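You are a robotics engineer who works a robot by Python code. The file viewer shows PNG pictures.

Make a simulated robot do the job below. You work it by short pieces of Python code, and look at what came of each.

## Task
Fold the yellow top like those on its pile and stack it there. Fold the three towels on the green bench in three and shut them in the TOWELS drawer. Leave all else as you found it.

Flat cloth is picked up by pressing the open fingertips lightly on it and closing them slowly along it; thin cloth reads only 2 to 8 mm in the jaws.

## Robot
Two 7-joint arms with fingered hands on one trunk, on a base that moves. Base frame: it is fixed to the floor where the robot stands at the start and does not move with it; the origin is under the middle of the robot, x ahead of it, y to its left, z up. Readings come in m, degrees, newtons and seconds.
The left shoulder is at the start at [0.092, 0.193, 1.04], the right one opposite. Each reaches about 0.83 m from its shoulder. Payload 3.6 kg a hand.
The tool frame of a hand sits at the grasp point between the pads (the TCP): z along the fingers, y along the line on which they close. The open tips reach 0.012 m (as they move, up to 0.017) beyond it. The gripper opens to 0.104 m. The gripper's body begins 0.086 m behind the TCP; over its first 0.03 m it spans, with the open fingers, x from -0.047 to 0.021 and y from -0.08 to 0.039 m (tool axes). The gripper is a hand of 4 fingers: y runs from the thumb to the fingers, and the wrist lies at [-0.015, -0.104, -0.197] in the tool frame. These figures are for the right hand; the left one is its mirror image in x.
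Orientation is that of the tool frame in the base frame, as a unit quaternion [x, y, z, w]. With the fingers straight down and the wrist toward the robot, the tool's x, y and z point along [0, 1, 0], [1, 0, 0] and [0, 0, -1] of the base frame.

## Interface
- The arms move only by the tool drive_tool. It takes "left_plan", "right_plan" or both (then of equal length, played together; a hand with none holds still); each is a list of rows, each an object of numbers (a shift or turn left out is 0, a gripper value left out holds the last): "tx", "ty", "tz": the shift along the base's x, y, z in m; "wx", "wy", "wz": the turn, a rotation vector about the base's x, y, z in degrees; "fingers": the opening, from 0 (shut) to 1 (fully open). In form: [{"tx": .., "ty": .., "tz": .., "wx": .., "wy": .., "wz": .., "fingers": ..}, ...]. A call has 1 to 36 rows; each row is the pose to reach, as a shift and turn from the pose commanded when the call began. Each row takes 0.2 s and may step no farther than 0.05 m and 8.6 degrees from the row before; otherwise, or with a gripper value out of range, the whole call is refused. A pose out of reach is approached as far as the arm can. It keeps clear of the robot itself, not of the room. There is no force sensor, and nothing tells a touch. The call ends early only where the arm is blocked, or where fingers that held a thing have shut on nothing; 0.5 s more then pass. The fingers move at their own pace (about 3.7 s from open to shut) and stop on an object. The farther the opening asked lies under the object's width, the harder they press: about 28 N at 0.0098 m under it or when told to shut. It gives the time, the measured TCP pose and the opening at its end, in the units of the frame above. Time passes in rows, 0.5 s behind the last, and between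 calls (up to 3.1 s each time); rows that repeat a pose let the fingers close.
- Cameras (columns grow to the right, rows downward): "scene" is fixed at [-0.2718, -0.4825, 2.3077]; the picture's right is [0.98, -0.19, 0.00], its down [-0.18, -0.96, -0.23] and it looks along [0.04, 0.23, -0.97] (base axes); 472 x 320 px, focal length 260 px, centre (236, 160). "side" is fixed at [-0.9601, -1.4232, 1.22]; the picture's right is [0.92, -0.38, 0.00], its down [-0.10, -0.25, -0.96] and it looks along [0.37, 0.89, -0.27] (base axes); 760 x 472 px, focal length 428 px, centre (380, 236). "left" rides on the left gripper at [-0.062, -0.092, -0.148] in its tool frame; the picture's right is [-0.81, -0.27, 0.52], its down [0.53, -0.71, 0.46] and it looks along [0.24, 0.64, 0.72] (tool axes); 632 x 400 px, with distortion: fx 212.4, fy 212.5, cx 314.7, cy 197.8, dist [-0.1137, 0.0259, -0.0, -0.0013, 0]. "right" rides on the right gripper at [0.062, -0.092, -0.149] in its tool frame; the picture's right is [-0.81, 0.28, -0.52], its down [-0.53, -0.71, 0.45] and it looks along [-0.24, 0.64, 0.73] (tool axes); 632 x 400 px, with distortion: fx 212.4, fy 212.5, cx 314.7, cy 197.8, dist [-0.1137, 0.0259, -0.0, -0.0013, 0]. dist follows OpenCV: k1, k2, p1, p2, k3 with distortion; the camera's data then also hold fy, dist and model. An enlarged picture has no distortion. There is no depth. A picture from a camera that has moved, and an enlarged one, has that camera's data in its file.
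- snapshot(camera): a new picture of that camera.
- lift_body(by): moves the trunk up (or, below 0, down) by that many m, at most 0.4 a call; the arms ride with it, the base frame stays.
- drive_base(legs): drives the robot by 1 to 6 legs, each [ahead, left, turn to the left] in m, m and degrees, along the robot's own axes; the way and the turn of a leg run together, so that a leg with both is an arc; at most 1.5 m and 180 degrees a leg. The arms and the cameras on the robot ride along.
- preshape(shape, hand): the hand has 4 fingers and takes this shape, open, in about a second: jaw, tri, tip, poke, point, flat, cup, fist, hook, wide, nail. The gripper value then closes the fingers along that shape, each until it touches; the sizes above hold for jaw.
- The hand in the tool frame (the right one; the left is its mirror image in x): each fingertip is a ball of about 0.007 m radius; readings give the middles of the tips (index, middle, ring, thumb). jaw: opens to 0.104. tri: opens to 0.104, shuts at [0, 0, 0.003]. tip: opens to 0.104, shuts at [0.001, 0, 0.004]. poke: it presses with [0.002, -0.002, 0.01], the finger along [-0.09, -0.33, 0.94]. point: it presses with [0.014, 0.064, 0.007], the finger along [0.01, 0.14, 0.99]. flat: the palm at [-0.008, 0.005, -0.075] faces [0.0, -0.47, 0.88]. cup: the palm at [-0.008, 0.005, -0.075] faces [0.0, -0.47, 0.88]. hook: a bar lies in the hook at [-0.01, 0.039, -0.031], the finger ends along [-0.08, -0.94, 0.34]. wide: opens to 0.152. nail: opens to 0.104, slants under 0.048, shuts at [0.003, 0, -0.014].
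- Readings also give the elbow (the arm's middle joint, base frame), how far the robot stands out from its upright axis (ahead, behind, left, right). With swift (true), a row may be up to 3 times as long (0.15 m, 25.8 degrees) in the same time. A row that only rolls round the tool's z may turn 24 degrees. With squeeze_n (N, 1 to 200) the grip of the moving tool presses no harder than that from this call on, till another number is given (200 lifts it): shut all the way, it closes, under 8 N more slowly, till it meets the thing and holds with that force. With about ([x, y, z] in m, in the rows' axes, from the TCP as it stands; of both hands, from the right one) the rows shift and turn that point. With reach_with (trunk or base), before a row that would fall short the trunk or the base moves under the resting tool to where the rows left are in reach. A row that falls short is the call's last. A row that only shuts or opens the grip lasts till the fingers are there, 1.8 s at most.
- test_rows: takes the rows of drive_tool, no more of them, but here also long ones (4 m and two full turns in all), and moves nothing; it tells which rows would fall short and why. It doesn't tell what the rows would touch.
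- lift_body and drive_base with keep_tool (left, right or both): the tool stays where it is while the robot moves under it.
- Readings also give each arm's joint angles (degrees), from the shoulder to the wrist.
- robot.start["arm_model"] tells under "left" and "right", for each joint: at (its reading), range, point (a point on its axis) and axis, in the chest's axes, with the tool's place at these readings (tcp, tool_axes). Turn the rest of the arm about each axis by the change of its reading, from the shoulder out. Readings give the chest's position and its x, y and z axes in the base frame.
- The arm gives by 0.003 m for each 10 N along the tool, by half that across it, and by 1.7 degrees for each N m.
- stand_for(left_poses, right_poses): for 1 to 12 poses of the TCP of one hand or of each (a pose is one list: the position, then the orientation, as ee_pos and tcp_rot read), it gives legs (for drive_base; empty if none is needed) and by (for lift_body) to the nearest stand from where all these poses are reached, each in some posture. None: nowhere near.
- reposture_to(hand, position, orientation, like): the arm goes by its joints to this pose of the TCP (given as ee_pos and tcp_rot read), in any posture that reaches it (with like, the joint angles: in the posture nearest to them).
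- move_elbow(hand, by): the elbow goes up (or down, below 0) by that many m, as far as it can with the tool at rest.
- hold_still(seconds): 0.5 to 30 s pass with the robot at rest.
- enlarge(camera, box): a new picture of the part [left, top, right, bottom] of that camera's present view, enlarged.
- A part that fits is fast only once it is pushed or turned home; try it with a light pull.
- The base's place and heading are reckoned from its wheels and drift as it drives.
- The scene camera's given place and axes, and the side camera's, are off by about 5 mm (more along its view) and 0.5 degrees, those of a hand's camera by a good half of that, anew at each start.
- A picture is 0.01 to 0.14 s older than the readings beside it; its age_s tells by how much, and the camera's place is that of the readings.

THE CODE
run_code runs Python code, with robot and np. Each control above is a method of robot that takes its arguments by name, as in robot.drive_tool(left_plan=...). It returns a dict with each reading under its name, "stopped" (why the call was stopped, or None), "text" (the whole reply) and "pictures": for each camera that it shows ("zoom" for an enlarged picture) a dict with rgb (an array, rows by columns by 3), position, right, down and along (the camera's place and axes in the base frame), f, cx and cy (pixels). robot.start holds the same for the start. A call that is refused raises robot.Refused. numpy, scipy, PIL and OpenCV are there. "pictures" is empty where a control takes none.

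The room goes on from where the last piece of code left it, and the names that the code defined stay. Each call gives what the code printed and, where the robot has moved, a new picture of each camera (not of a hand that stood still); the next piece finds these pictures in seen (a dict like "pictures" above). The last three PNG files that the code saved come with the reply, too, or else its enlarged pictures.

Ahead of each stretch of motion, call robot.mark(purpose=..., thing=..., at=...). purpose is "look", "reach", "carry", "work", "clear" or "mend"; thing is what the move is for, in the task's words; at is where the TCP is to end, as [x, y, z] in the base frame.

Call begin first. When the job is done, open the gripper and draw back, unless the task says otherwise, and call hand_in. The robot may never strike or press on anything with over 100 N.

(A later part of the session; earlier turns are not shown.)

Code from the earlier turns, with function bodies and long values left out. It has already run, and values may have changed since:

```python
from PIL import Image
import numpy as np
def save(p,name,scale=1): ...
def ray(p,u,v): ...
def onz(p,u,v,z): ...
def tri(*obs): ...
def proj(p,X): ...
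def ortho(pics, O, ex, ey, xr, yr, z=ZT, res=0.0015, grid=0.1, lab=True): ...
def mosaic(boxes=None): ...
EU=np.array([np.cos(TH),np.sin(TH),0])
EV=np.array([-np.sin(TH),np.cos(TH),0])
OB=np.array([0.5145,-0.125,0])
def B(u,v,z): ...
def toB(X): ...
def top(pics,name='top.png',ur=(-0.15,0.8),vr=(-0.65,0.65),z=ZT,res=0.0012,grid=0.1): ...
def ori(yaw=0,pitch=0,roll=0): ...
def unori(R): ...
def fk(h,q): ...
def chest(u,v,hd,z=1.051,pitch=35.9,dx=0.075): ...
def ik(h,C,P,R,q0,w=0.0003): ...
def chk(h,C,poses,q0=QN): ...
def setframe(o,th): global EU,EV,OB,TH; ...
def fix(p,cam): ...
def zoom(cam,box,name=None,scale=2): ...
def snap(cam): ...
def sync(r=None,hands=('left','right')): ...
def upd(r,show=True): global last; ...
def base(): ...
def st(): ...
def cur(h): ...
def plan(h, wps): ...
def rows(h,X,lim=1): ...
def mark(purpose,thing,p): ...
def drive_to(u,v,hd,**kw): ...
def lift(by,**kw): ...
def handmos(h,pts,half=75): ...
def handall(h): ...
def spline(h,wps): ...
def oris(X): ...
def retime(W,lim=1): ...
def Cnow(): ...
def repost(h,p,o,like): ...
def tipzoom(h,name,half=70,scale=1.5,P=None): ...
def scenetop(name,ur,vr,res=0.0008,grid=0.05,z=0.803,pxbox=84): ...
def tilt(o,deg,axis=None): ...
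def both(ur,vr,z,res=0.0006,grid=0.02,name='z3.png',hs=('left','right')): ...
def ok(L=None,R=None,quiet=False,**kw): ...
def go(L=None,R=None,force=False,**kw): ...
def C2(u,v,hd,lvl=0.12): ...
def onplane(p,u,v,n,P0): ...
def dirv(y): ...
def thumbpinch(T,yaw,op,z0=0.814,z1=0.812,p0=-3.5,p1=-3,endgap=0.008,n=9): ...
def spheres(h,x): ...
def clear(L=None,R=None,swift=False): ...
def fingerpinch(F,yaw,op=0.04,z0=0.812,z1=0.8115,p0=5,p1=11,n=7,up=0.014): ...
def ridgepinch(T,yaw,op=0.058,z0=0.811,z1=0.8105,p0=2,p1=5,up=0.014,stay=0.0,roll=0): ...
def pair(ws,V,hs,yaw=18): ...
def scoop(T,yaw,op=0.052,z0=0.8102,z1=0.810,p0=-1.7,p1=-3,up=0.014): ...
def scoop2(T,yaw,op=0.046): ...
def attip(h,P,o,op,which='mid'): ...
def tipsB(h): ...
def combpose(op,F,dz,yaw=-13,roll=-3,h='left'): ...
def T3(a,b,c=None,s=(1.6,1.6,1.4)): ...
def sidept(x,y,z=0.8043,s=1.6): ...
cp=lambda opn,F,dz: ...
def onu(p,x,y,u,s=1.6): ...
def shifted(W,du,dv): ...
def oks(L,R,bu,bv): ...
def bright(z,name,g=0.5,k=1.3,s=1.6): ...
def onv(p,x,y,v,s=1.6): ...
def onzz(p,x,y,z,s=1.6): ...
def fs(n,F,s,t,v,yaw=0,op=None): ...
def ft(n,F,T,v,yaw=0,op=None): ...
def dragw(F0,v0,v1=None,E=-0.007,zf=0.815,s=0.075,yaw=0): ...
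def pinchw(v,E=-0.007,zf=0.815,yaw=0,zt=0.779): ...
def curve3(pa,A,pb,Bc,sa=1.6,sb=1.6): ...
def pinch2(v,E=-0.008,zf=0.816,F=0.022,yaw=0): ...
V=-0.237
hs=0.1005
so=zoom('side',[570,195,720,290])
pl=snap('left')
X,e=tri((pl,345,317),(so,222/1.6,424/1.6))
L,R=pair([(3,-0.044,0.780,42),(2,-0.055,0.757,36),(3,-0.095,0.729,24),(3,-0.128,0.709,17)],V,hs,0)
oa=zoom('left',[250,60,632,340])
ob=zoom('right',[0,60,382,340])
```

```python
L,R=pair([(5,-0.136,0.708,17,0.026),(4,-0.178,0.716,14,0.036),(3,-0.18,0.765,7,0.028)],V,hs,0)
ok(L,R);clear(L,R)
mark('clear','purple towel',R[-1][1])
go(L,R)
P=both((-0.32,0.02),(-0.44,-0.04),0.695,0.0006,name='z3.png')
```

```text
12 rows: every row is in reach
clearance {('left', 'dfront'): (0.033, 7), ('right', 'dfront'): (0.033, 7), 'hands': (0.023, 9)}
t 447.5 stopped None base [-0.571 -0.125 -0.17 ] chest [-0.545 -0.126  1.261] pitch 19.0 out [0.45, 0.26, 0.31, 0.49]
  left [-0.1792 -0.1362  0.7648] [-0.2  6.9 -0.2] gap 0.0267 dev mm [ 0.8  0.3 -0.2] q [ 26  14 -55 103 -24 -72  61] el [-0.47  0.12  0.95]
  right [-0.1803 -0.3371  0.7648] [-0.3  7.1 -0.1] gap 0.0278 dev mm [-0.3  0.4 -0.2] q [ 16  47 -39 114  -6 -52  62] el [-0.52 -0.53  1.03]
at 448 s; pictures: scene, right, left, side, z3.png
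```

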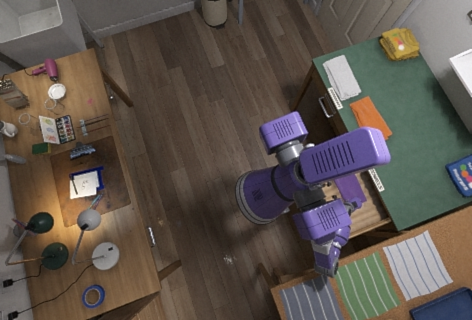

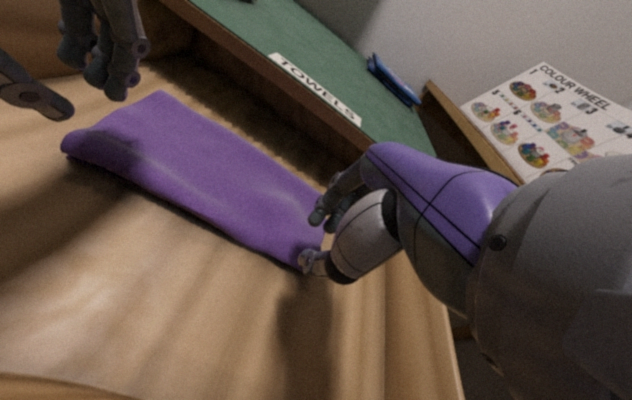

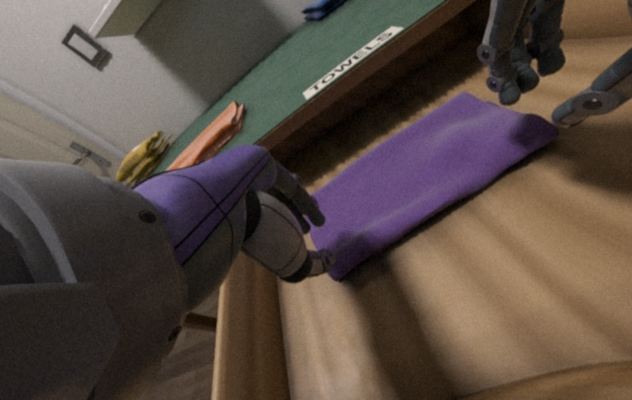

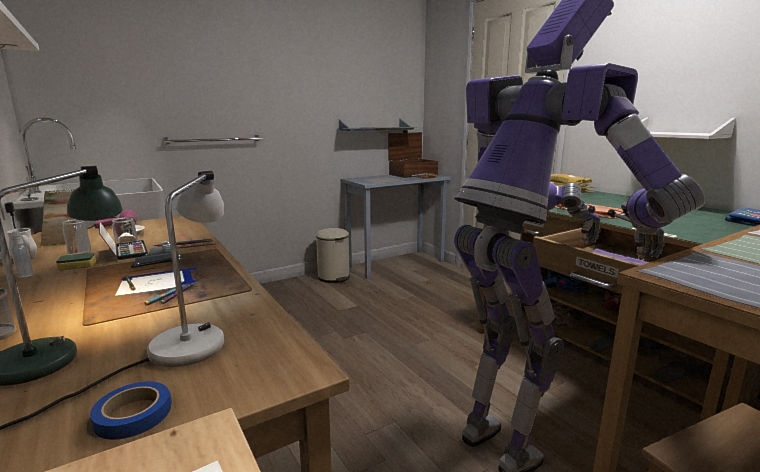

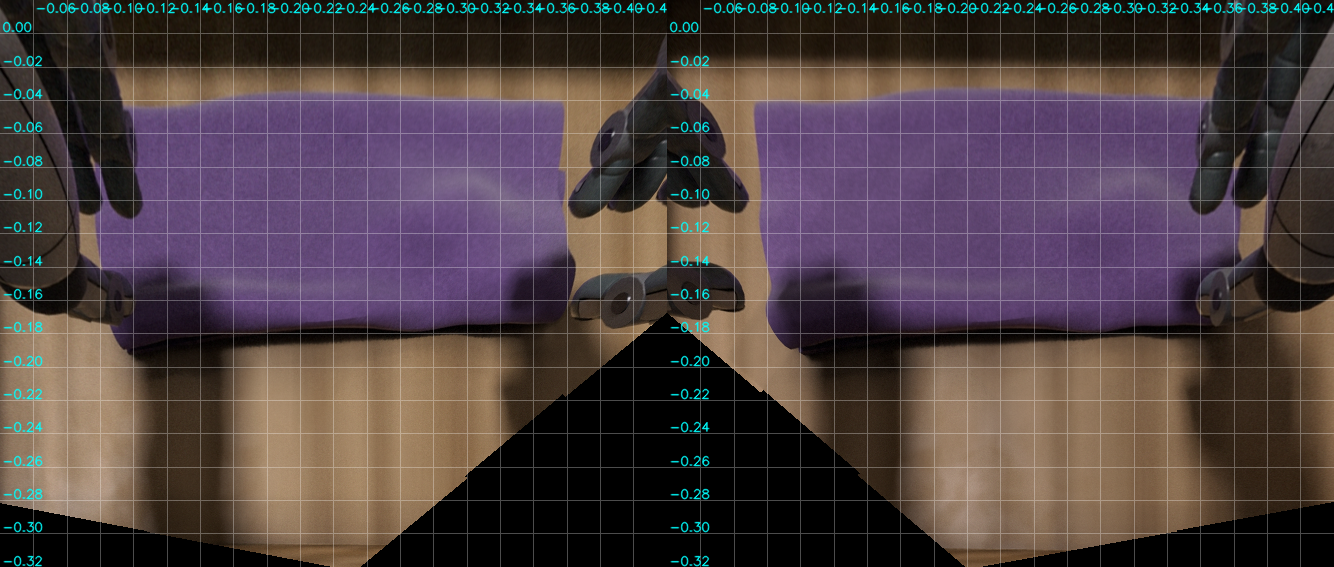

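```python
L,R=pair([(3,-0.146,0.728,3,0.016),(2,-0.144,0.697,3,0.014),(7,-0.074,0.697,4,0.014),(2,-0.082,0.735,5,0.018),(4,-0.12,0.85,8,0.035)],V,hs,0)
for i in(1,2): R[i]=(R[i][0],(R[i][1][0]+0.003,R[i][1][1],0.7005))+R[i][2:]
ok(L,R);clear(L,R)
mark('work','purple towel',R[2][1])
go(L[:3],R[:3])
mark('clear','purple towel',R[-1][1])
go(L[3:],R[3:])
P=both((-0.34,0.06),(-0.44,-0.04),0.695,0.0006,name='z3.png')
```

```text
18 rows: every row is in reach
clearance {('left', 'bench'): (0.004, 12), ('left', 'dfloor'): (0.046, 8), ('right', 'bench'): (-0.0, 11), ('right', 'dfloor'): (0.049, 4), 'hands': (0.023, 17)}
t 450.4 stopped None base [-0.571 -0.125 -0.17 ] chest [-0.547 -0.126  1.261] pitch 18.9 out [0.55, 0.26, 0.27, 0.42]
  left [-0.0742 -0.1378  0.6988] [-0.2  3.7 -0.3] gap 0.0092 dev mm [-0.2 -1.3  1.8] q [ 40   4 -51  68 -15 -53  59] el [-0.39  0.07  0.97]
  right [-0.0709 -0.3368  0.703 ] [-0.2  4.   0.1] gap 0.0092 dev mm [0.1 0.7 2.5] q [ 36  33 -46  80   6 -40  50] el [-0.43 -0.47  1.  ]
t 452.4 stopped None base [-0.571 -0.125 -0.17 ] chest [-0.545 -0.127  1.261] pitch 19.0 out [0.51, 0.26, 0.3, 0.5]
  left [-0.1197 -0.1361  0.8502] [-0.1  8.  -0.2] gap 0.034 dev mm [0.3 0.4 0.2] q [ 36  12 -51 108 -14 -82  53] el [-0.42  0.11  0.96]
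  right [-0.1199 -0.3376  0.85  ] [-0.2  7.9 -0.2] gap 0.0351 dev mm [ 0.1 -0.1 -0. ] q [ 30  50 -39 119   9 -62  55] el [-0.46 -0.55  1.05]
at 452 s; pictures: scene, right, left, side, z3.png
```

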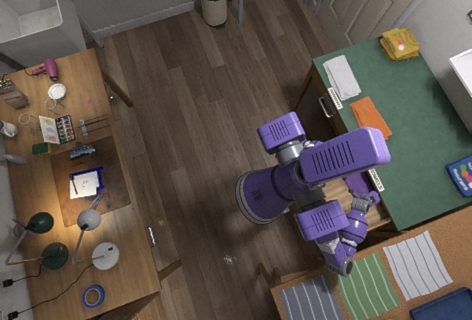

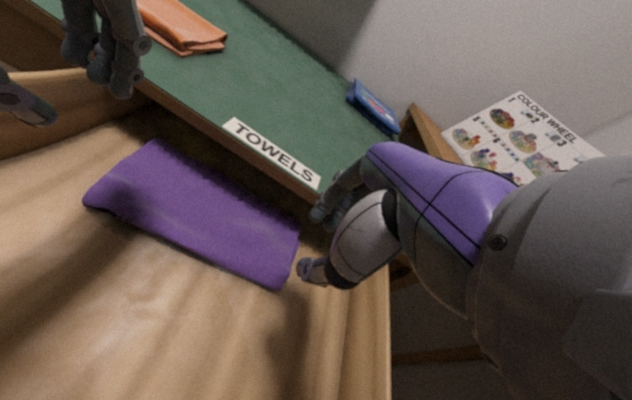

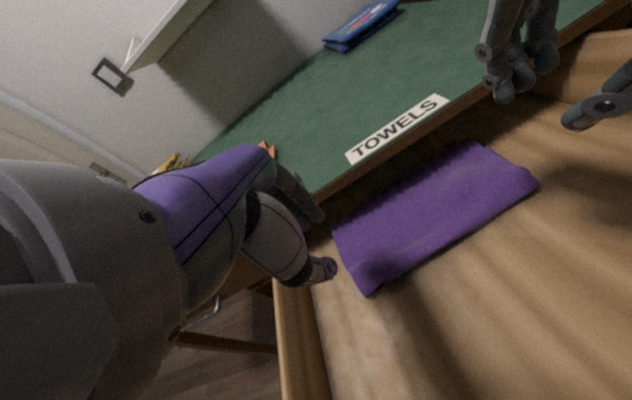

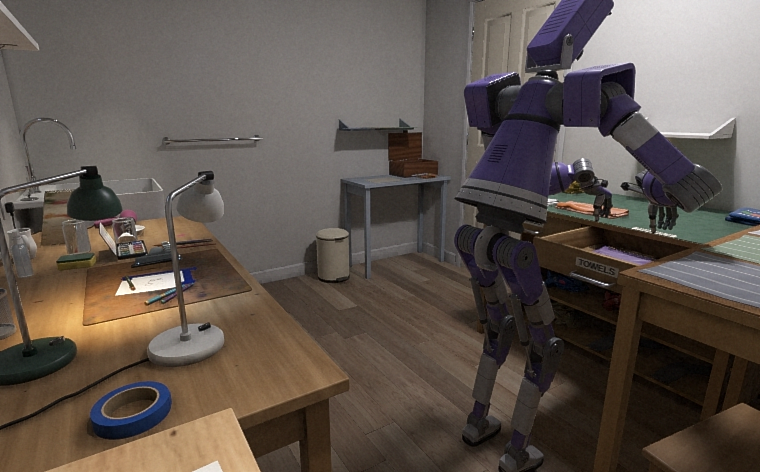

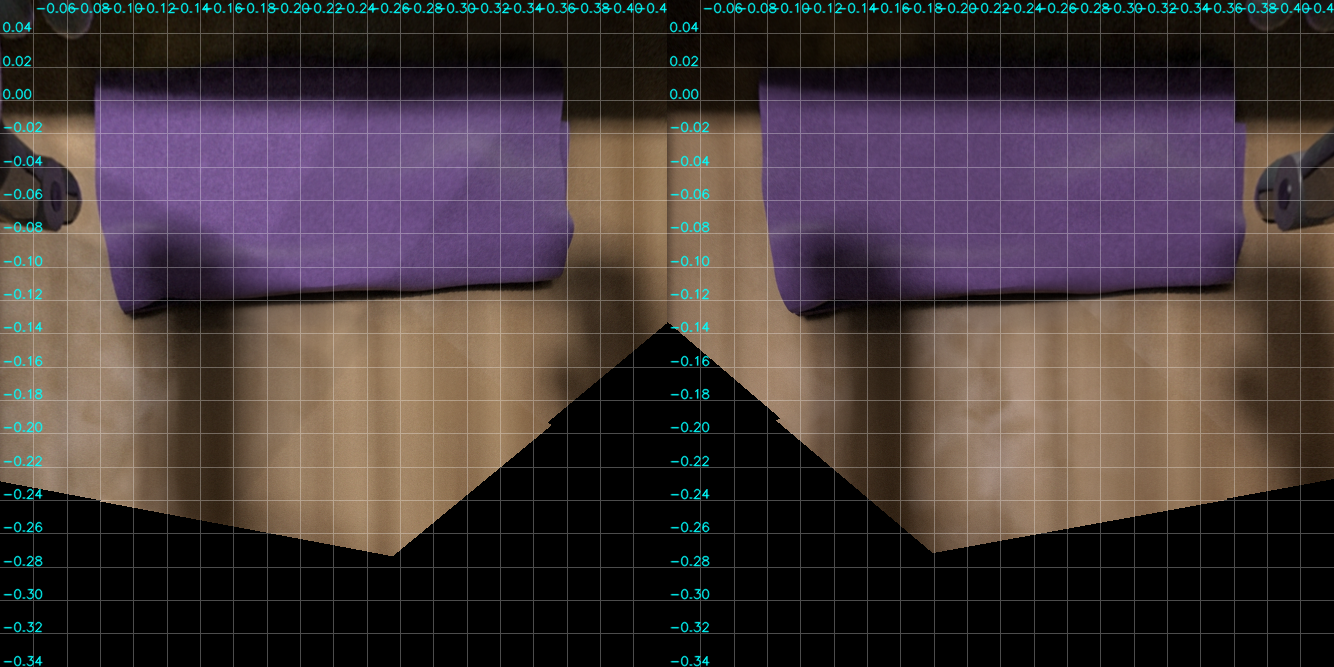

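```python
mark('reach','white towel',(0.065,0.29,0.815))
drive_to(-0.57,0.46,0)
P=both((-0.06,0.28),(0.2,0.6),0.812,0.0006,name='z3.png')
oa=zoom('left',[300,60,560,260]);bright(oa,'z1.png',0.9,1.0,1.6)
ob=zoom('right',[80,40,340,240]);bright(ob,'z2.png',0.9,1.0,1.6)
```

```text
t 457.8 stopped None base [-0.572  0.456 -0.27 ] chest [-0.546  0.455  1.261] pitch 18.9 out [0.51, 0.26, 0.3, 0.5]
  left [-0.1199  0.4452  0.8499] [-0.1  8.  -0.2] gap 0.034 dev mm [0. 0. 0.] q [ 36  12 -51 108 -14 -82  53] el [-0.42  0.69  0.96]
  right [-0.1199  0.244   0.8498] [-0.2  7.9 -0.2] gap 0.0351 dev mm [0. 0. 0.] q [ 30  50 -39 118   9 -62  55] el [-0.47  0.04  1.05]
at 458 s; pictures: scene, right, left, side, z3.png, z1.png, z2.png
```

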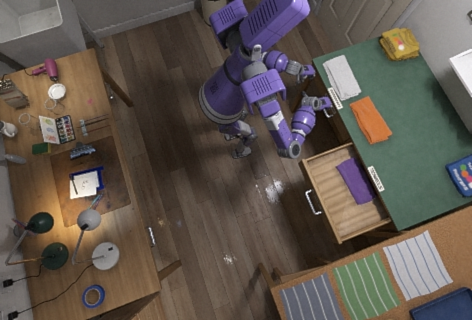

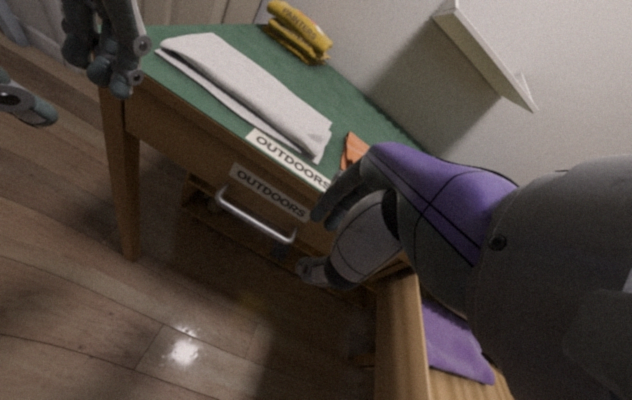

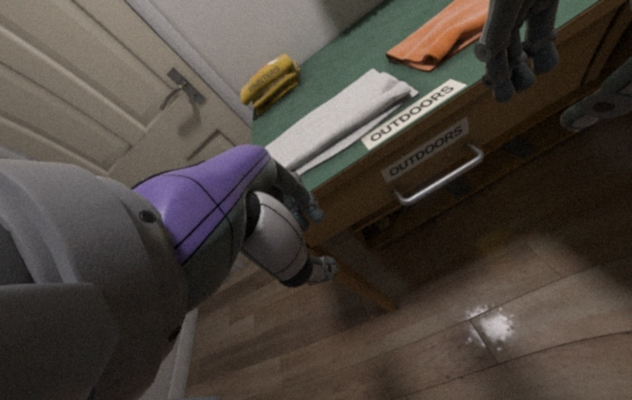

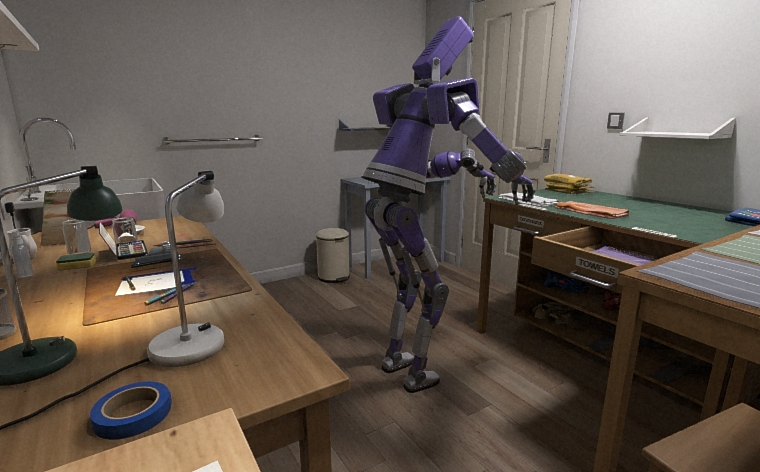

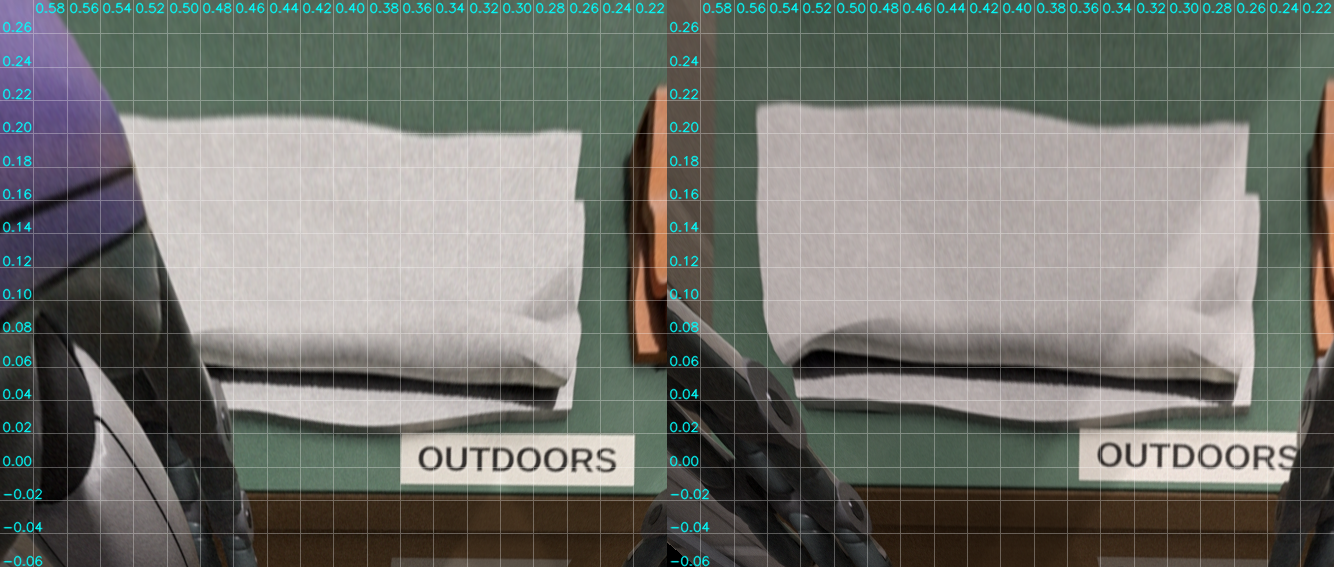

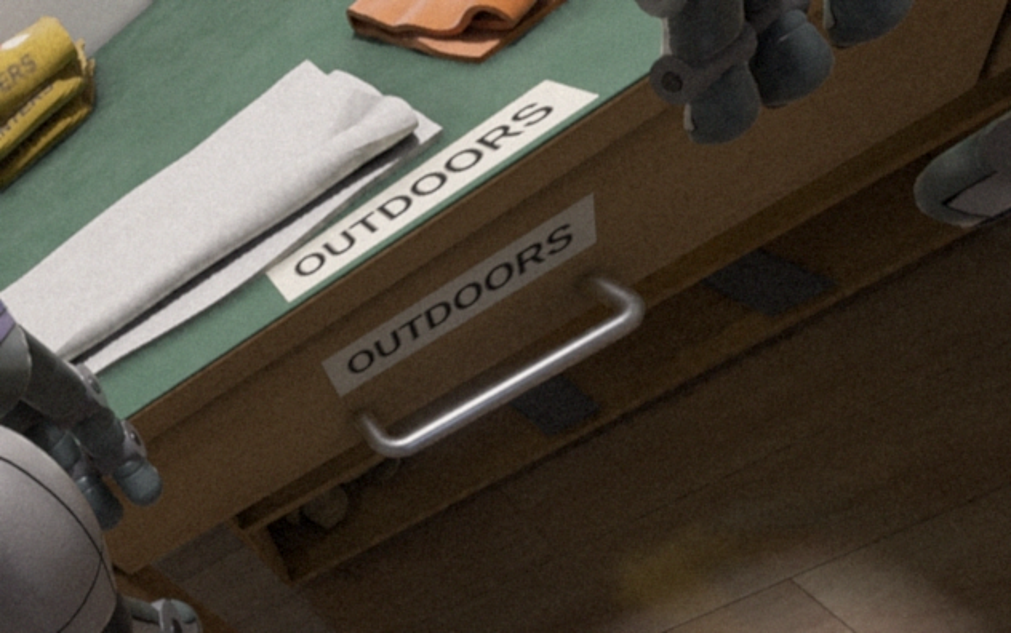

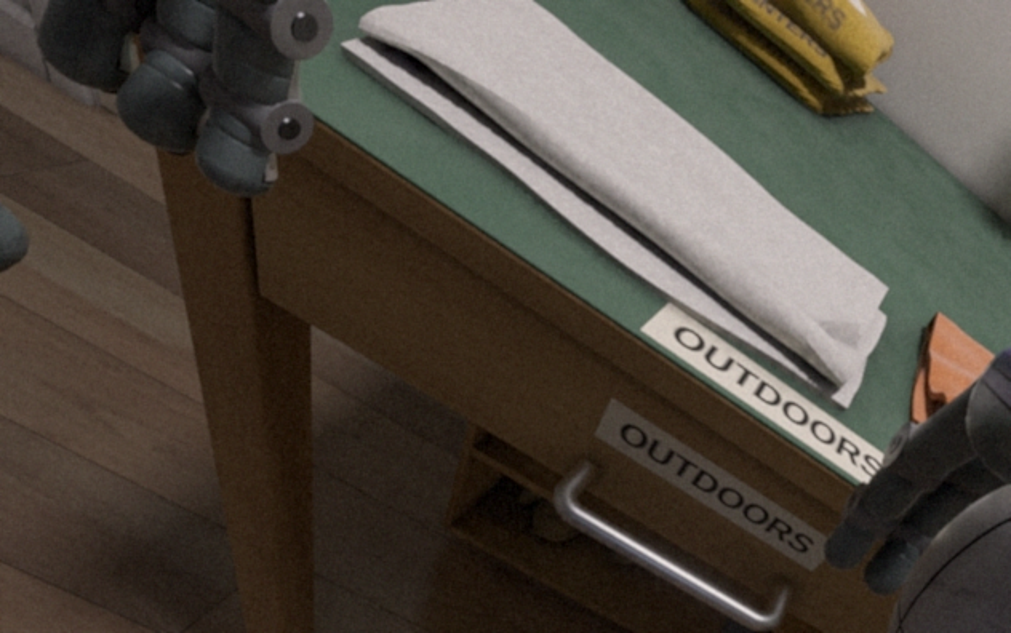

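```python
print('edge',onzz(oa,130,417,0.801),onzz(oa,600,108,0.801),onzz(ob,330,122,0.801),onzz(ob,850,478,0.801))
T3((442,130),(846,403));T3((417,122),(840,386));T3((290,302),(641,329))
print('hem',onzz(ob,342,44,0.805),onzz(ob,440,115,0.805),onzz(ob,780,365,0.805),onzz(oa,100,368,0.805))
def pinch3(v,E,zf=0.816,zt=0.762,yaw=0,F=0.009):
    return [ft(4,(E+F,zf),(E-0.03,zt),v,yaw),ft(3,(E+F,zf),(E-0.008,zt),v,yaw),ft(5,(E+0.009,zf+0.005),(E-0.0095,0.79),v,yaw),ft(3,(E+0.008,zf+0.009),(E-0.010,0.803),v,yaw),ft(4,(E+0.005,zf+0.011),(E-0.007,zf-0.001),v,yaw,0.0),(2,)]
vl,vr=0.495,0.293;E=-0.006
L=[fs(6,(0.088,0.862),0.075,3,vl)]+dragw(0.093,vl,E=E);R=[fs(6,(0.086,0.862),0.075,3,vr)]+dragw(0.091,vr,E=E)
ok(L,R);ok(L+pinch3(vl,E),R+pinch3(vr,E));clear(L+pinch3(vl,E),R+pinch3(vr,E))
```

```text
edge [-0.0009  0.4547  0.801 ] [-0.0041  0.2148  0.801 ] [0.006  0.4977 0.801 ] [0.0019 0.2327 0.801 ]
hands [0.0534 0.2494 0.8018] [0.002, 0.002] 
hands [0.0566 0.2578 0.8093] [0.0003, 0.0003] 
hands [0.0118 0.3571 0.7964] [0.0011, 0.0011] 
hem [0.0535 0.531  0.805 ] [0.0524 0.4851 0.805 ] [0.0448 0.2921 0.805 ] [0.0472 0.4617 0.805 ]
20 rows: every row is in reach
41 rows: every row is in reach
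clearance {('left', 'bench'): (0.03, 26), ('right', 'bench'): (0.03, 26), 'hands': (0.023, 0)}
at 458 s; pictures: scene, side
```

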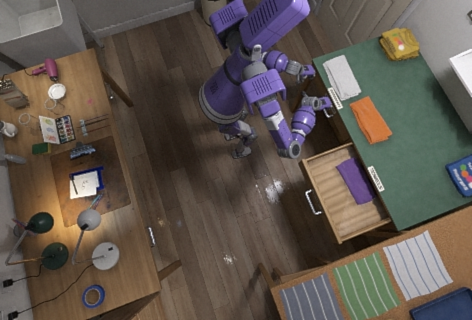

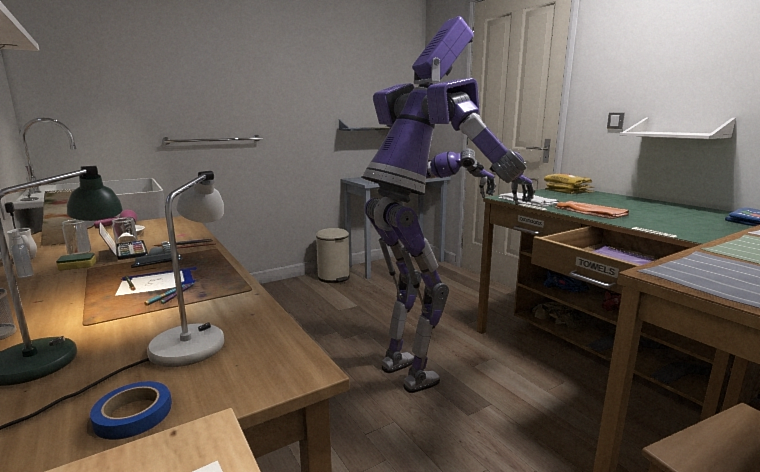

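```python
L=[(3,(-0.04,0.47,0.872),(0,6,0),0.048),fs(4,(0.094,0.862),0.075,3,vl)];R=[(3,(-0.04,0.268,0.872),(0,6,0),0.048),fs(4,(0.09,0.862),0.075,3,vr)]
go(L,R)
P=both((-0.04,0.24),(0.22,0.58),0.801,0.0005,name='z3.png')
Image.fromarray(np.hstack([ortho(P[h],OB,EU,EV,(-0.0,0.24),(0.22,0.58),0.82,0.0005,0.02)[0] for h in ('left','right')])).save('z2.png')
```

```text
t 459.7 stopped None base [-0.572  0.456 -0.27 ] chest [-0.546  0.454  1.261] pitch 18.9 out [0.7, 0.26, 0.28, 0.39]
  left [0.0566 0.4944 0.8643] [-0.2  3.  -0.2] gap 0.0594 dev mm [-0.3 -0.6  0.2] q [ 60   6 -40  69   6 -66  38] el [-0.3   0.66  1.03]
  right [0.0524 0.2927 0.8641] [ 0.3  2.9 -0.1] gap 0.0586 dev mm [-0.4 -0.3  0. ] q [ 60  25 -44  77  22 -61  35] el [-0.32  0.15  1.05]
at 460 s; pictures: scene, right, left, side, z3.png, z2.png
```

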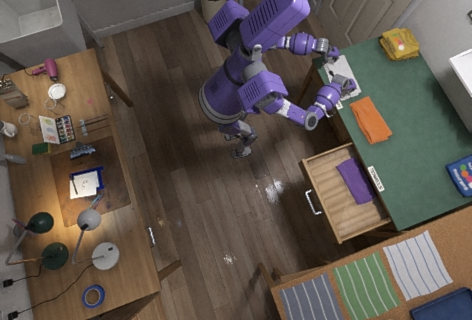

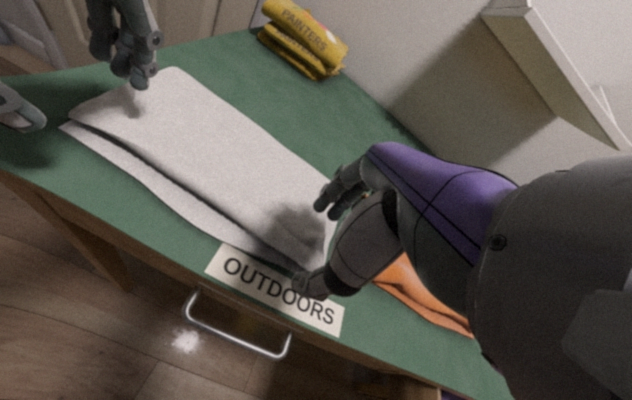

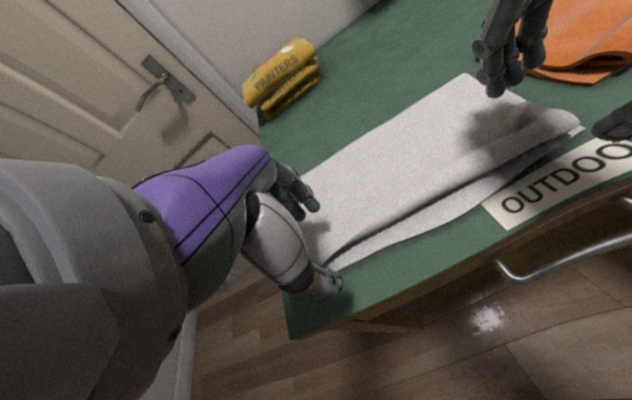

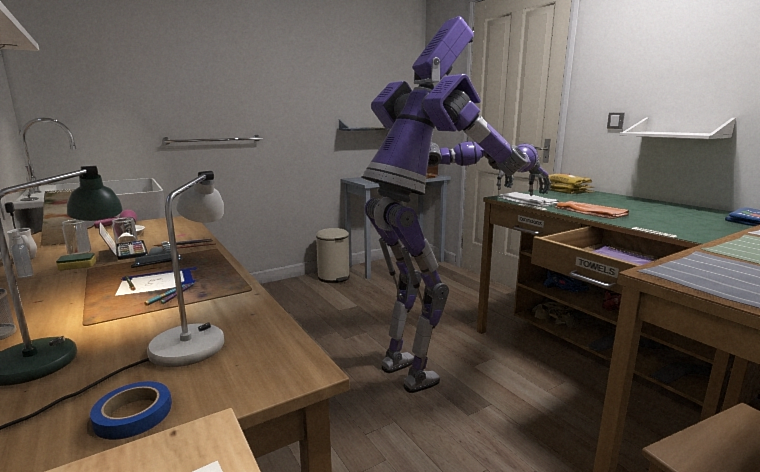

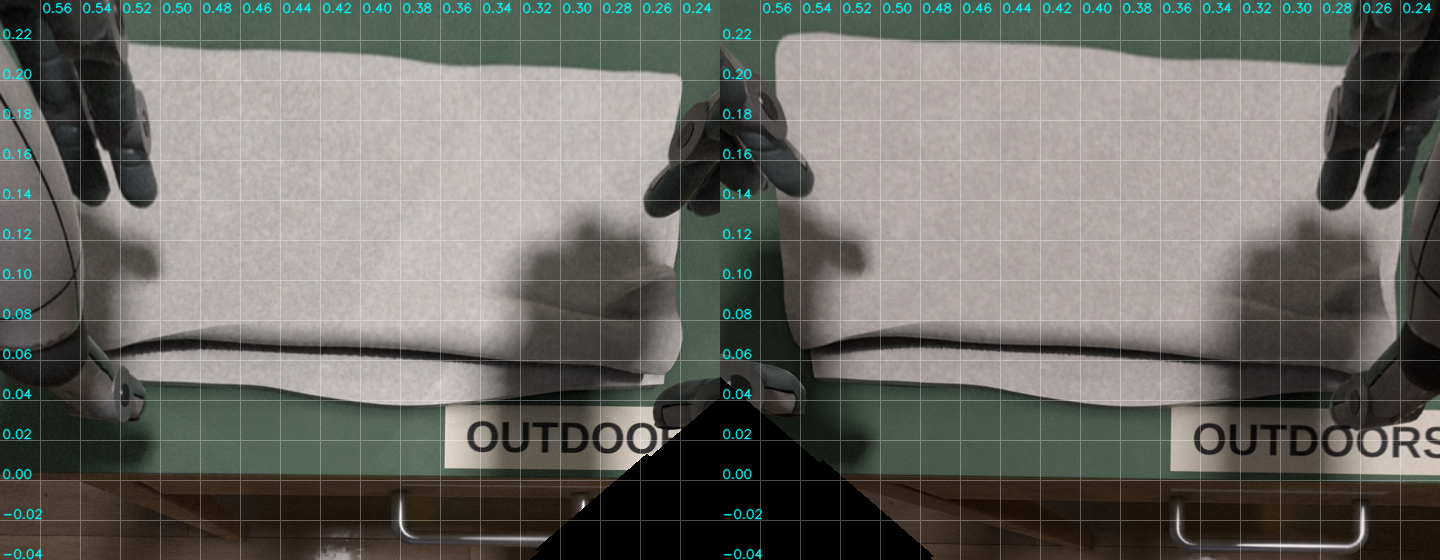

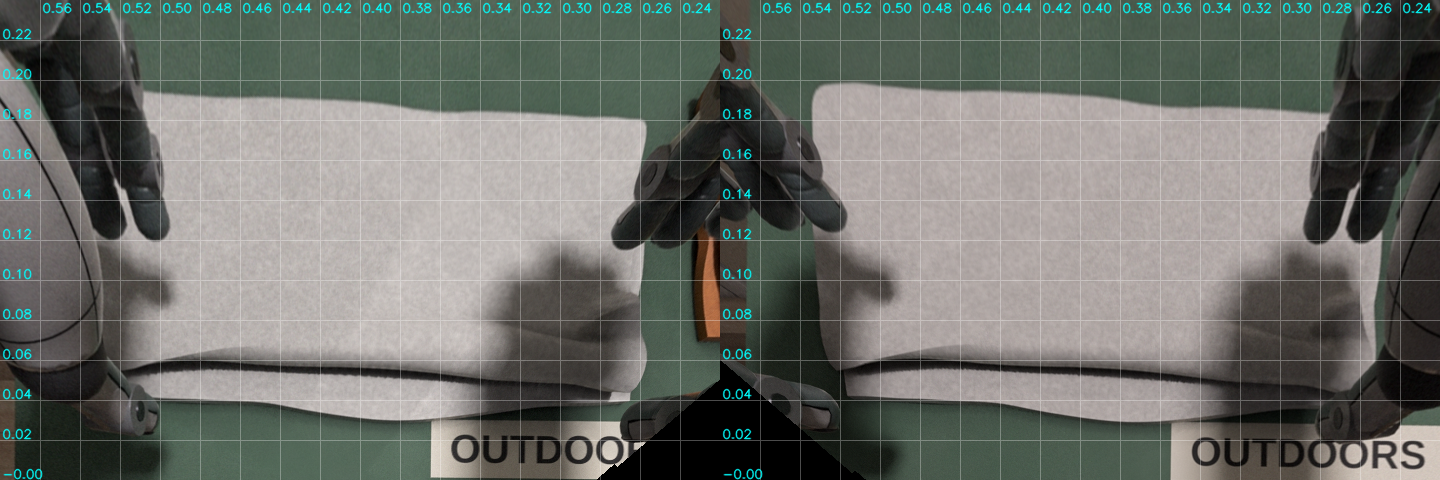

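```python
EL,ER=0.002,0.0
L=dragw(0.094,vl,E=EL,zf=0.8145);R=dragw(0.089,vr,E=ER,zf=0.8145)
L[-1]=fs(5,(EL+0.009,0.8145),0.075,35,vl);R[-1]=fs(5,(ER+0.009,0.8145),0.075,35,vr)
mark('reach','white towel',R[-1][1])
go(L,R)
oa=zoom('left',[290,90,560,320]);bright(oa,'z1.png',0.7,1.2,1.6)
ob=zoom('right',[10,60,350,320]);bright(ob,'z2.png',0.7,1.2,1.6)
so=zoom('side',[470,175,570,235]);bright(so,'z3.png',0.7,1.2,1.4)
for h in('left','right'): print(h,np.round(tipsB(h),4))
```

```text
t 463.0 stopped None base [-0.572  0.456 -0.27 ] chest [-0.547  0.454  1.261] pitch 18.9 out [0.6, 0.26, 0.31, 0.38]
  left [-0.0213  0.4946  0.7984] [ 0.2 35.  -0.1] gap 0.0605 dev mm [ 0.3 -0.4  1.8] q [ 31  11 -43  83 -53 -41  78] el [-0.44  0.69  0.96]
  right [-0.0235  0.2934  0.7982] [ 0.3 35.2  0.1] gap 0.0594 dev mm [0.1 0.4 1.6] q [ 24  23 -31  89 -45 -29  74] el [-0.48  0.15  0.97]
left [[ 0.0121  0.4889  0.8164]
 [ 0.012   0.5054  0.8161]
 [ 0.01    0.5224  0.8193]
 [-0.0508  0.4945  0.7744]]
right [[ 0.0085  0.2995  0.8162]
 [ 0.0094  0.2829  0.8159]
 [ 0.0082  0.2657  0.8198]
 [-0.0526  0.2919  0.7742]]
at 464 s; pictures: scene, right, left, side, z1.png, z2.png, z3.png
```

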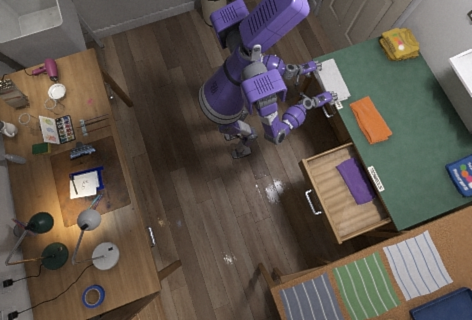

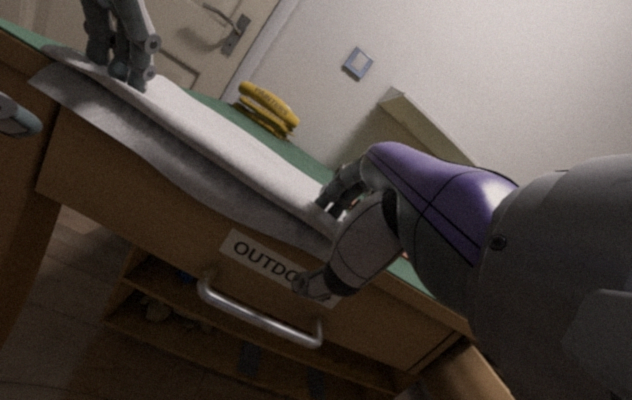

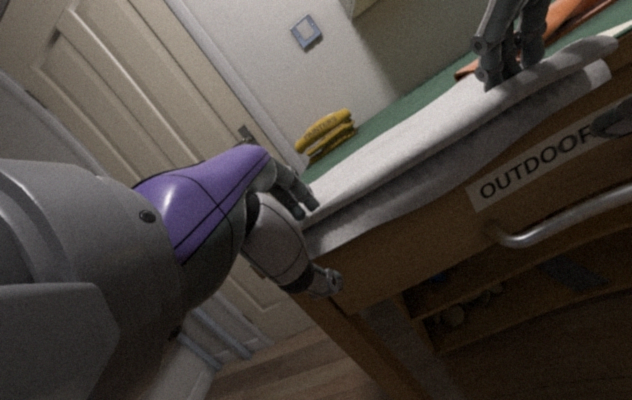

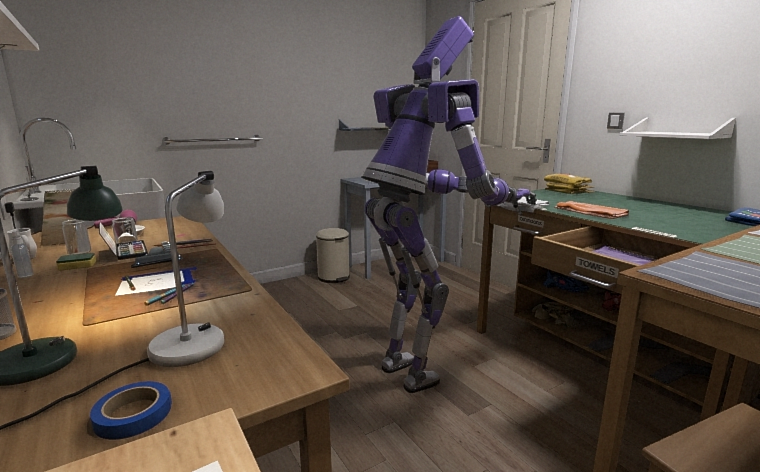

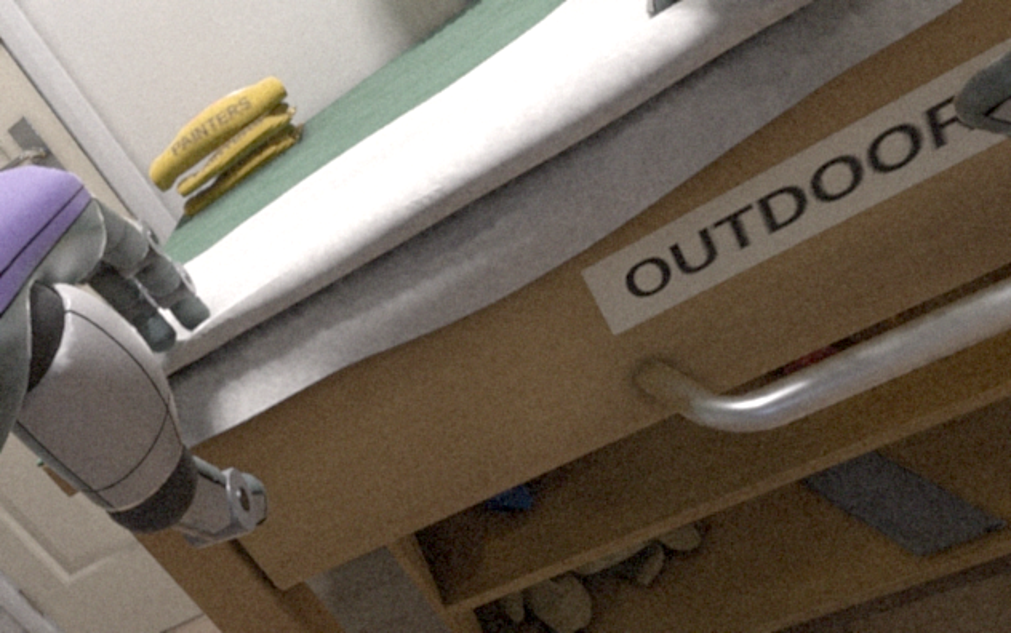

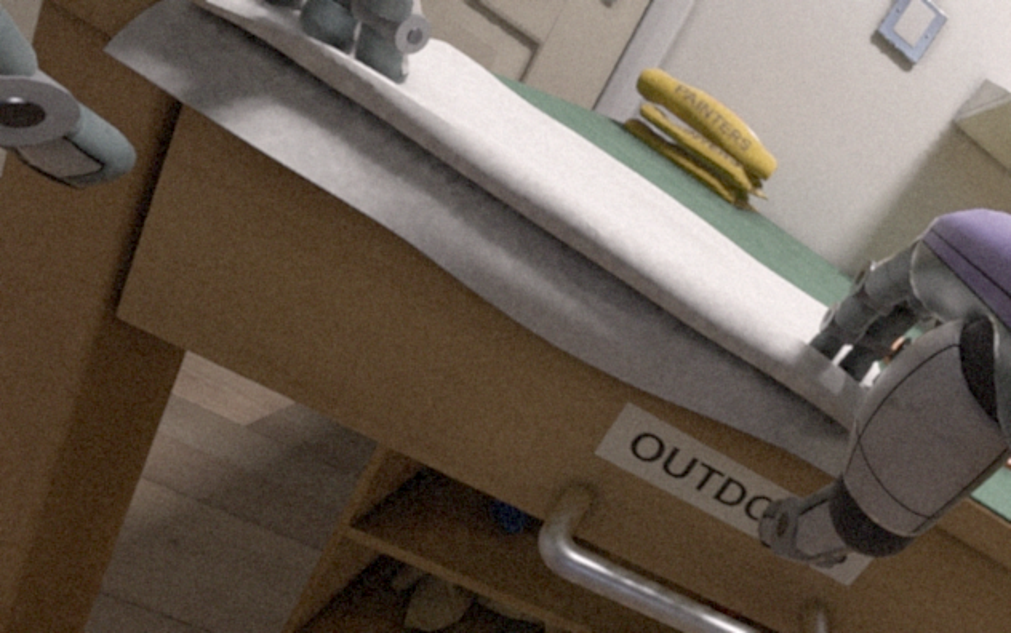

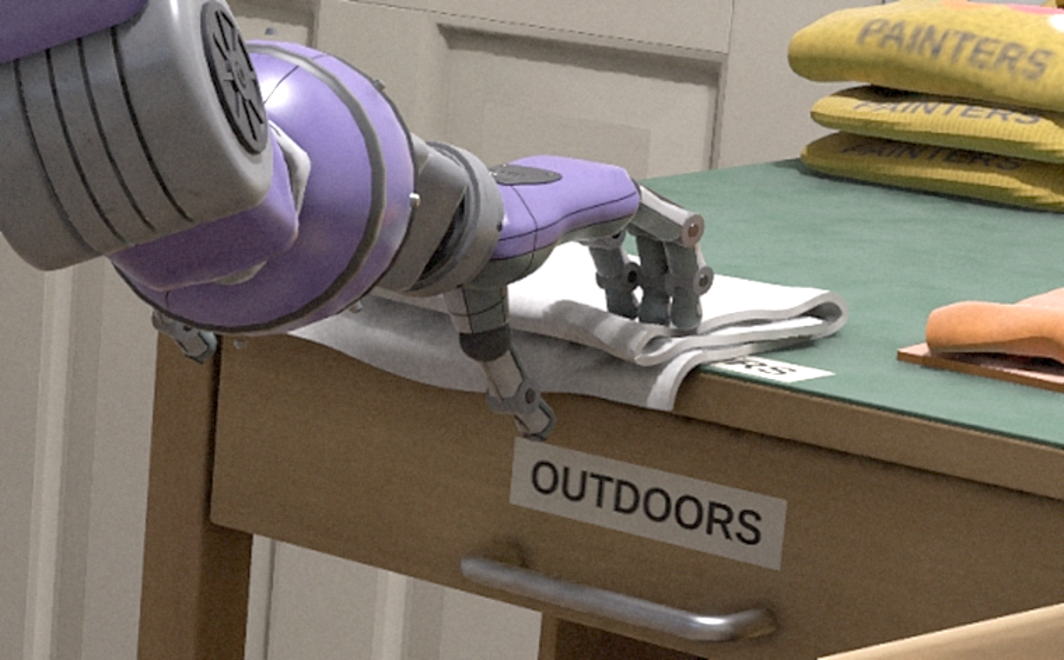

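```python
pl=snap('left');pr=snap('right')
X,e=tri((pl,611,77),(so,670/1.4,408/1.4));print('right corner',toB(X).round(4),e)
X,e=tri((ob,105/1.6,50/1.6),(so,280/1.4,335/1.4));print('?',toB(X).round(4),e)
def lines(pa,A,pb,Bc,sa,sb):
    Bc=np.array(Bc,float);t=np.linspace(0,len(Bc)-1,200);Bx=np.interp(t,range(len(Bc)),Bc[:,0]);By=np.interp(t,range(len(Bc)),Bc[:,1])
    for a in A:
        r=[tri((pa,a[0]/sa,a[1]/sa),(pb,x/sb,y/sb)) for x,y in zip(Bx,By)];k=int(np.argmin([e[1][0] for e in r]));print(a,toB(r[k][0]).round(4),r[k][1],int(Bx[k]))
hem_s=[(285,337),(330,352),(380,372),(430,385),(485,393),(560,396),(620,401),(670,408)]
lines(oa,[(200,441),(280,405),(380,352),(600,240),(830,78),(950,8)],so,hem_s,1.6,1.4)
lines(ob,[(200,108),(380,220),(600,372),(750,435),(830,472)],so,hem_s,1.6,1.4)
z=zoom('left',[540,20,632,100],'z1.png',1.4);z2=zoom('right',[0,30,130,140],'z2.png',1.4)
```

```text
right corner [-0.0167  0.2525  0.7819] [0.0004, 0.0004]
? [-0.0293  0.4937  0.784 ] [0.02, 0.02]
(200, 441) [0.0372 0.531  0.7557] [0.0044, 0.0044] 285
(280, 405) [-0.0077  0.4778  0.771 ] [0.0001, 0.0001] 297
(380, 352) [0.009  0.4356 0.7606] [0.0, 0.0] 387
(600, 240) [-0.0109  0.3579  0.7679] [0.0001, 0.0001] 488
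(830, 78) [-0.0116  0.2889  0.7776] [0.0, 0.0] 610
(950, 8) [-0.0168  0.2649  0.7806] [0.0, 0.0] 647
(200, 108) [0.0379 0.5425 0.7572] [0.011, 0.011] 285
(380, 220) [0.01   0.4699 0.7643] [0.0001, 0.0001] 334
(600, 372) [-0.0161  0.3697  0.7682] [0.0001, 0.0001] 460
(750, 435) [-0.0154  0.3068  0.7762] [0.0, 0.0] 572
(830, 472) [-0.0166  0.2688  0.7803] [0.0, 0.0] 640
at 464 s; pictures: z1.png, z2.png
```

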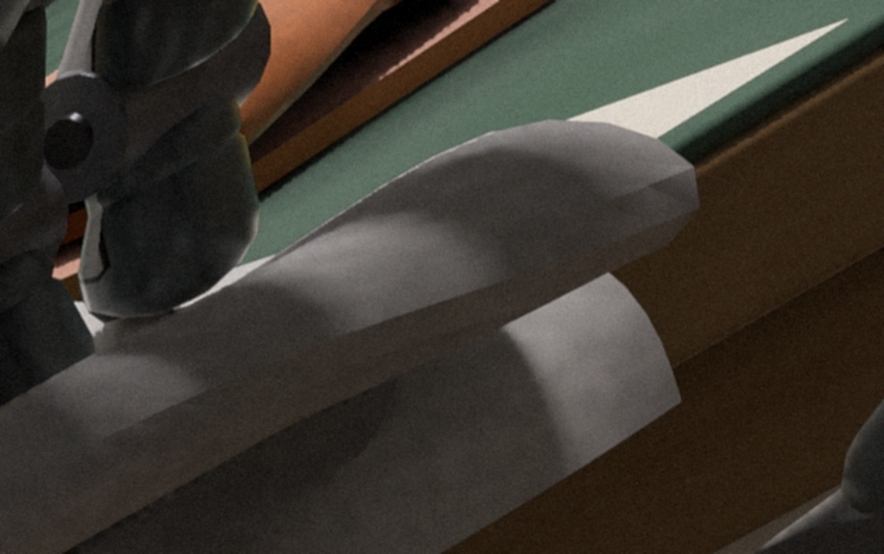

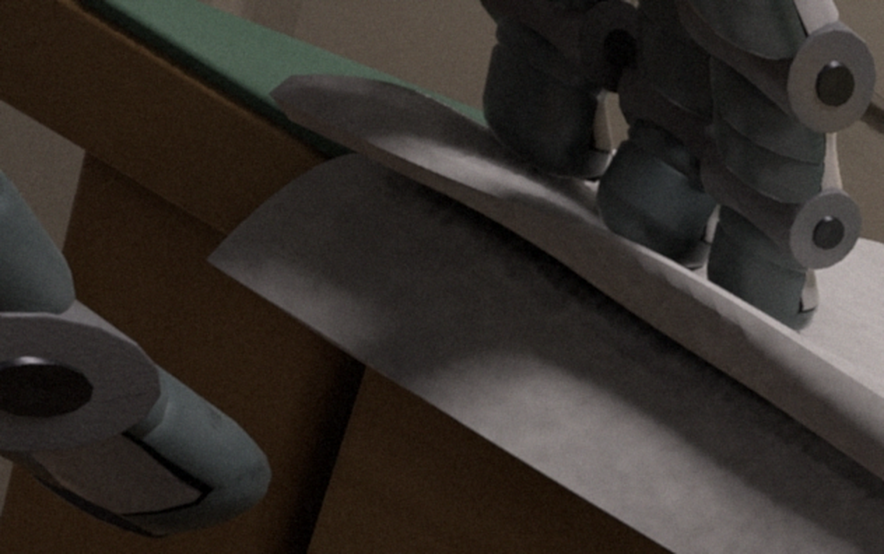

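```python
def pinch4(v,E,zf=0.8155,yaw=0,zt=0.763,deep=-0.004):
    F=(E+0.009,zf)
    return [ft(3,F,(E-0.034,zt+0.001),v,yaw),ft(4,F,(E+deep,zt),v,yaw),ft(2,F,(E-0.0085,0.773),v,yaw),ft(2,(E+0.009,zf+0.002),(E-0.015,0.784),v,yaw),ft(2,(E+0.008,zf+0.006),(E-0.018,0.795),v,yaw),ft(2,(E+0.007,zf+0.010),(E-0.013,0.806),v,yaw),ft(4,(E+0.005,zf+0.011),(E-0.007,zf-0.002),v,yaw,0.0),(2,)]
L=pinch4(vl,EL);R=pinch4(vr,ER)
for w in R: print(w[0],*(np.round(x,3) for x in w[1:]))
ok(L,R);clear(L,R)
```

```text
3 [-0.015  0.293  0.793] [ 0.   50.14 -0.  ] 0.052
4 [-0.001  0.293  0.791] [ 0.    76.092 -0.   ] 0.039
2 [-0.003  0.293  0.796] [ 0.   67.62 -0.  ] 0.031
2 [-0.006  0.293  0.803] [ 0.    54.382 -0.   ] 0.026
2 [-0.008  0.293  0.811] [ 0.    45.546 -0.   ] 0.022
2 [-0.005  0.293  0.819] [ 0.    44.275 -0.   ] 0.013
4 [-0.004  0.293  0.823] [ 0.    47.291 -0.   ] 0.0
2
22 rows: left hand would fall short: row 7 (row 7: the arm is stretched; short by 0.003 m and 3.0 degrees; another posture of the arm reaches the last pose; with reach_with the robot looks for a place from which the rows are in reach)
clearance {('left', 'bench'): (0.023, 6), ('right', 'bench'): (0.024, 6), 'hands': (0.024, 0)}
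at 464 s; pictures: scene, side
```

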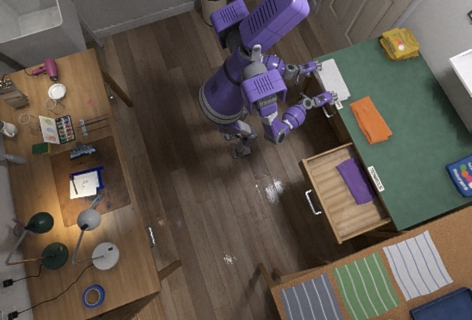

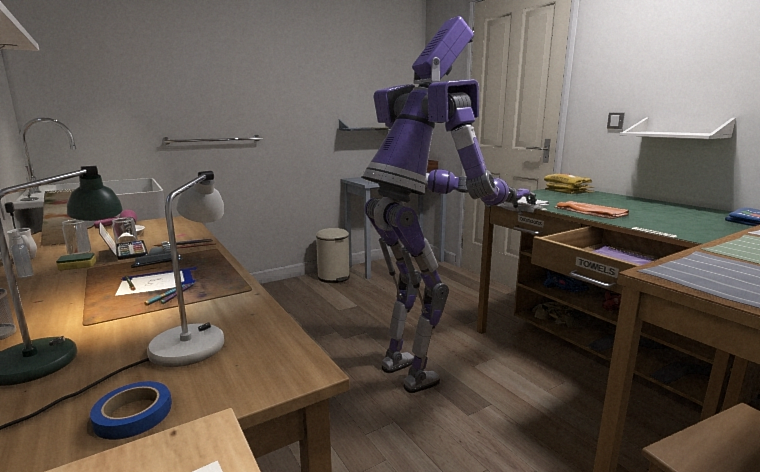

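```python
def pinch4(v,E,zf=0.8155,yaw=0,zt=0.764,deep=-0.006,Ff=0.014,dz=0.002):
    F=(E+0.009,zf)
    return [ft(3,F,(E-0.034,zt+0.001),v,yaw),ft(4,(E+Ff,zf+dz),(E+deep,zt),v,yaw),ft(2,(E+Ff-0.002,zf+dz),(E-0.009,0.773),v,yaw),ft(2,(E+0.009,zf+0.003),(E-0.015,0.784),v,yaw),ft(2,(E+0.008,zf+0.006),(E-0.018,0.795),v,yaw),ft(2,(E+0.007,zf+0.010),(E-0.013,0.806),v,yaw),ft(4,(E+0.005,zf+0.011),(E-0.007,zf-0.002),v,yaw,0.0),(2,)]
L=pinch4(vl,EL);R=pinch4(vr,ER);print(L[1])
go(L,R,squeeze_n=20)
oa=zoom('left',[270,60,632,320]);bright(oa,'z1.png',0.7,1.2,1.6)
ob=zoom('right',[0,40,370,320]);bright(ob,'z2.png',0.7,1.2,1.6)
so=zoom('side',[470,175,570,235]);bright(so,'z3.png',0.7,1.2,1.4)
for h in('left','right'): print(h,np.round(tipsB(h),4))
```

```text
(4, (0.002428328177930203, 0.495, 0.7926189998382644), (np.float64(2.842170943040401e-14), np.float64(69.50265945199817), np.float64(-1.3517357396219947e-14)), np.float64(0.04211610981150589))
t 468.4 stopped None base [-0.572  0.456 -0.27 ] chest [-0.546  0.454  1.261] pitch 19.0 out [0.6, 0.26, 0.3, 0.32]
  left [-0.0016  0.4945  0.8235] [-0.2 47.2  0.3] gap 0.0097 dev mm [ 0.  -0.5  0.4] q [ 31   9 -42  78 -77 -38  97] el [-0.44  0.68  0.95]
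  right [-0.0038  0.2927  0.8233] [ 0.1 47.2 -0.1] gap 0.01 dev mm [-0.2 -0.3  0.2] q [ 21  12 -18  84 -84 -16  98] el [-0.49  0.2   0.95]
left [[ 0.011   0.4899  0.8306]
 [ 0.0096  0.5058  0.8301]
 [ 0.0037  0.5226  0.8291]
 [-0.0037  0.4929  0.8204]]
right [[ 0.0105  0.2986  0.83  ]
 [ 0.0081  0.2816  0.8311]
 [ 0.0029  0.2644  0.8293]
 [-0.0065  0.2949  0.8209]]
at 469 s; pictures: scene, right, left, side, z1.png, z2.png, z3.png
```

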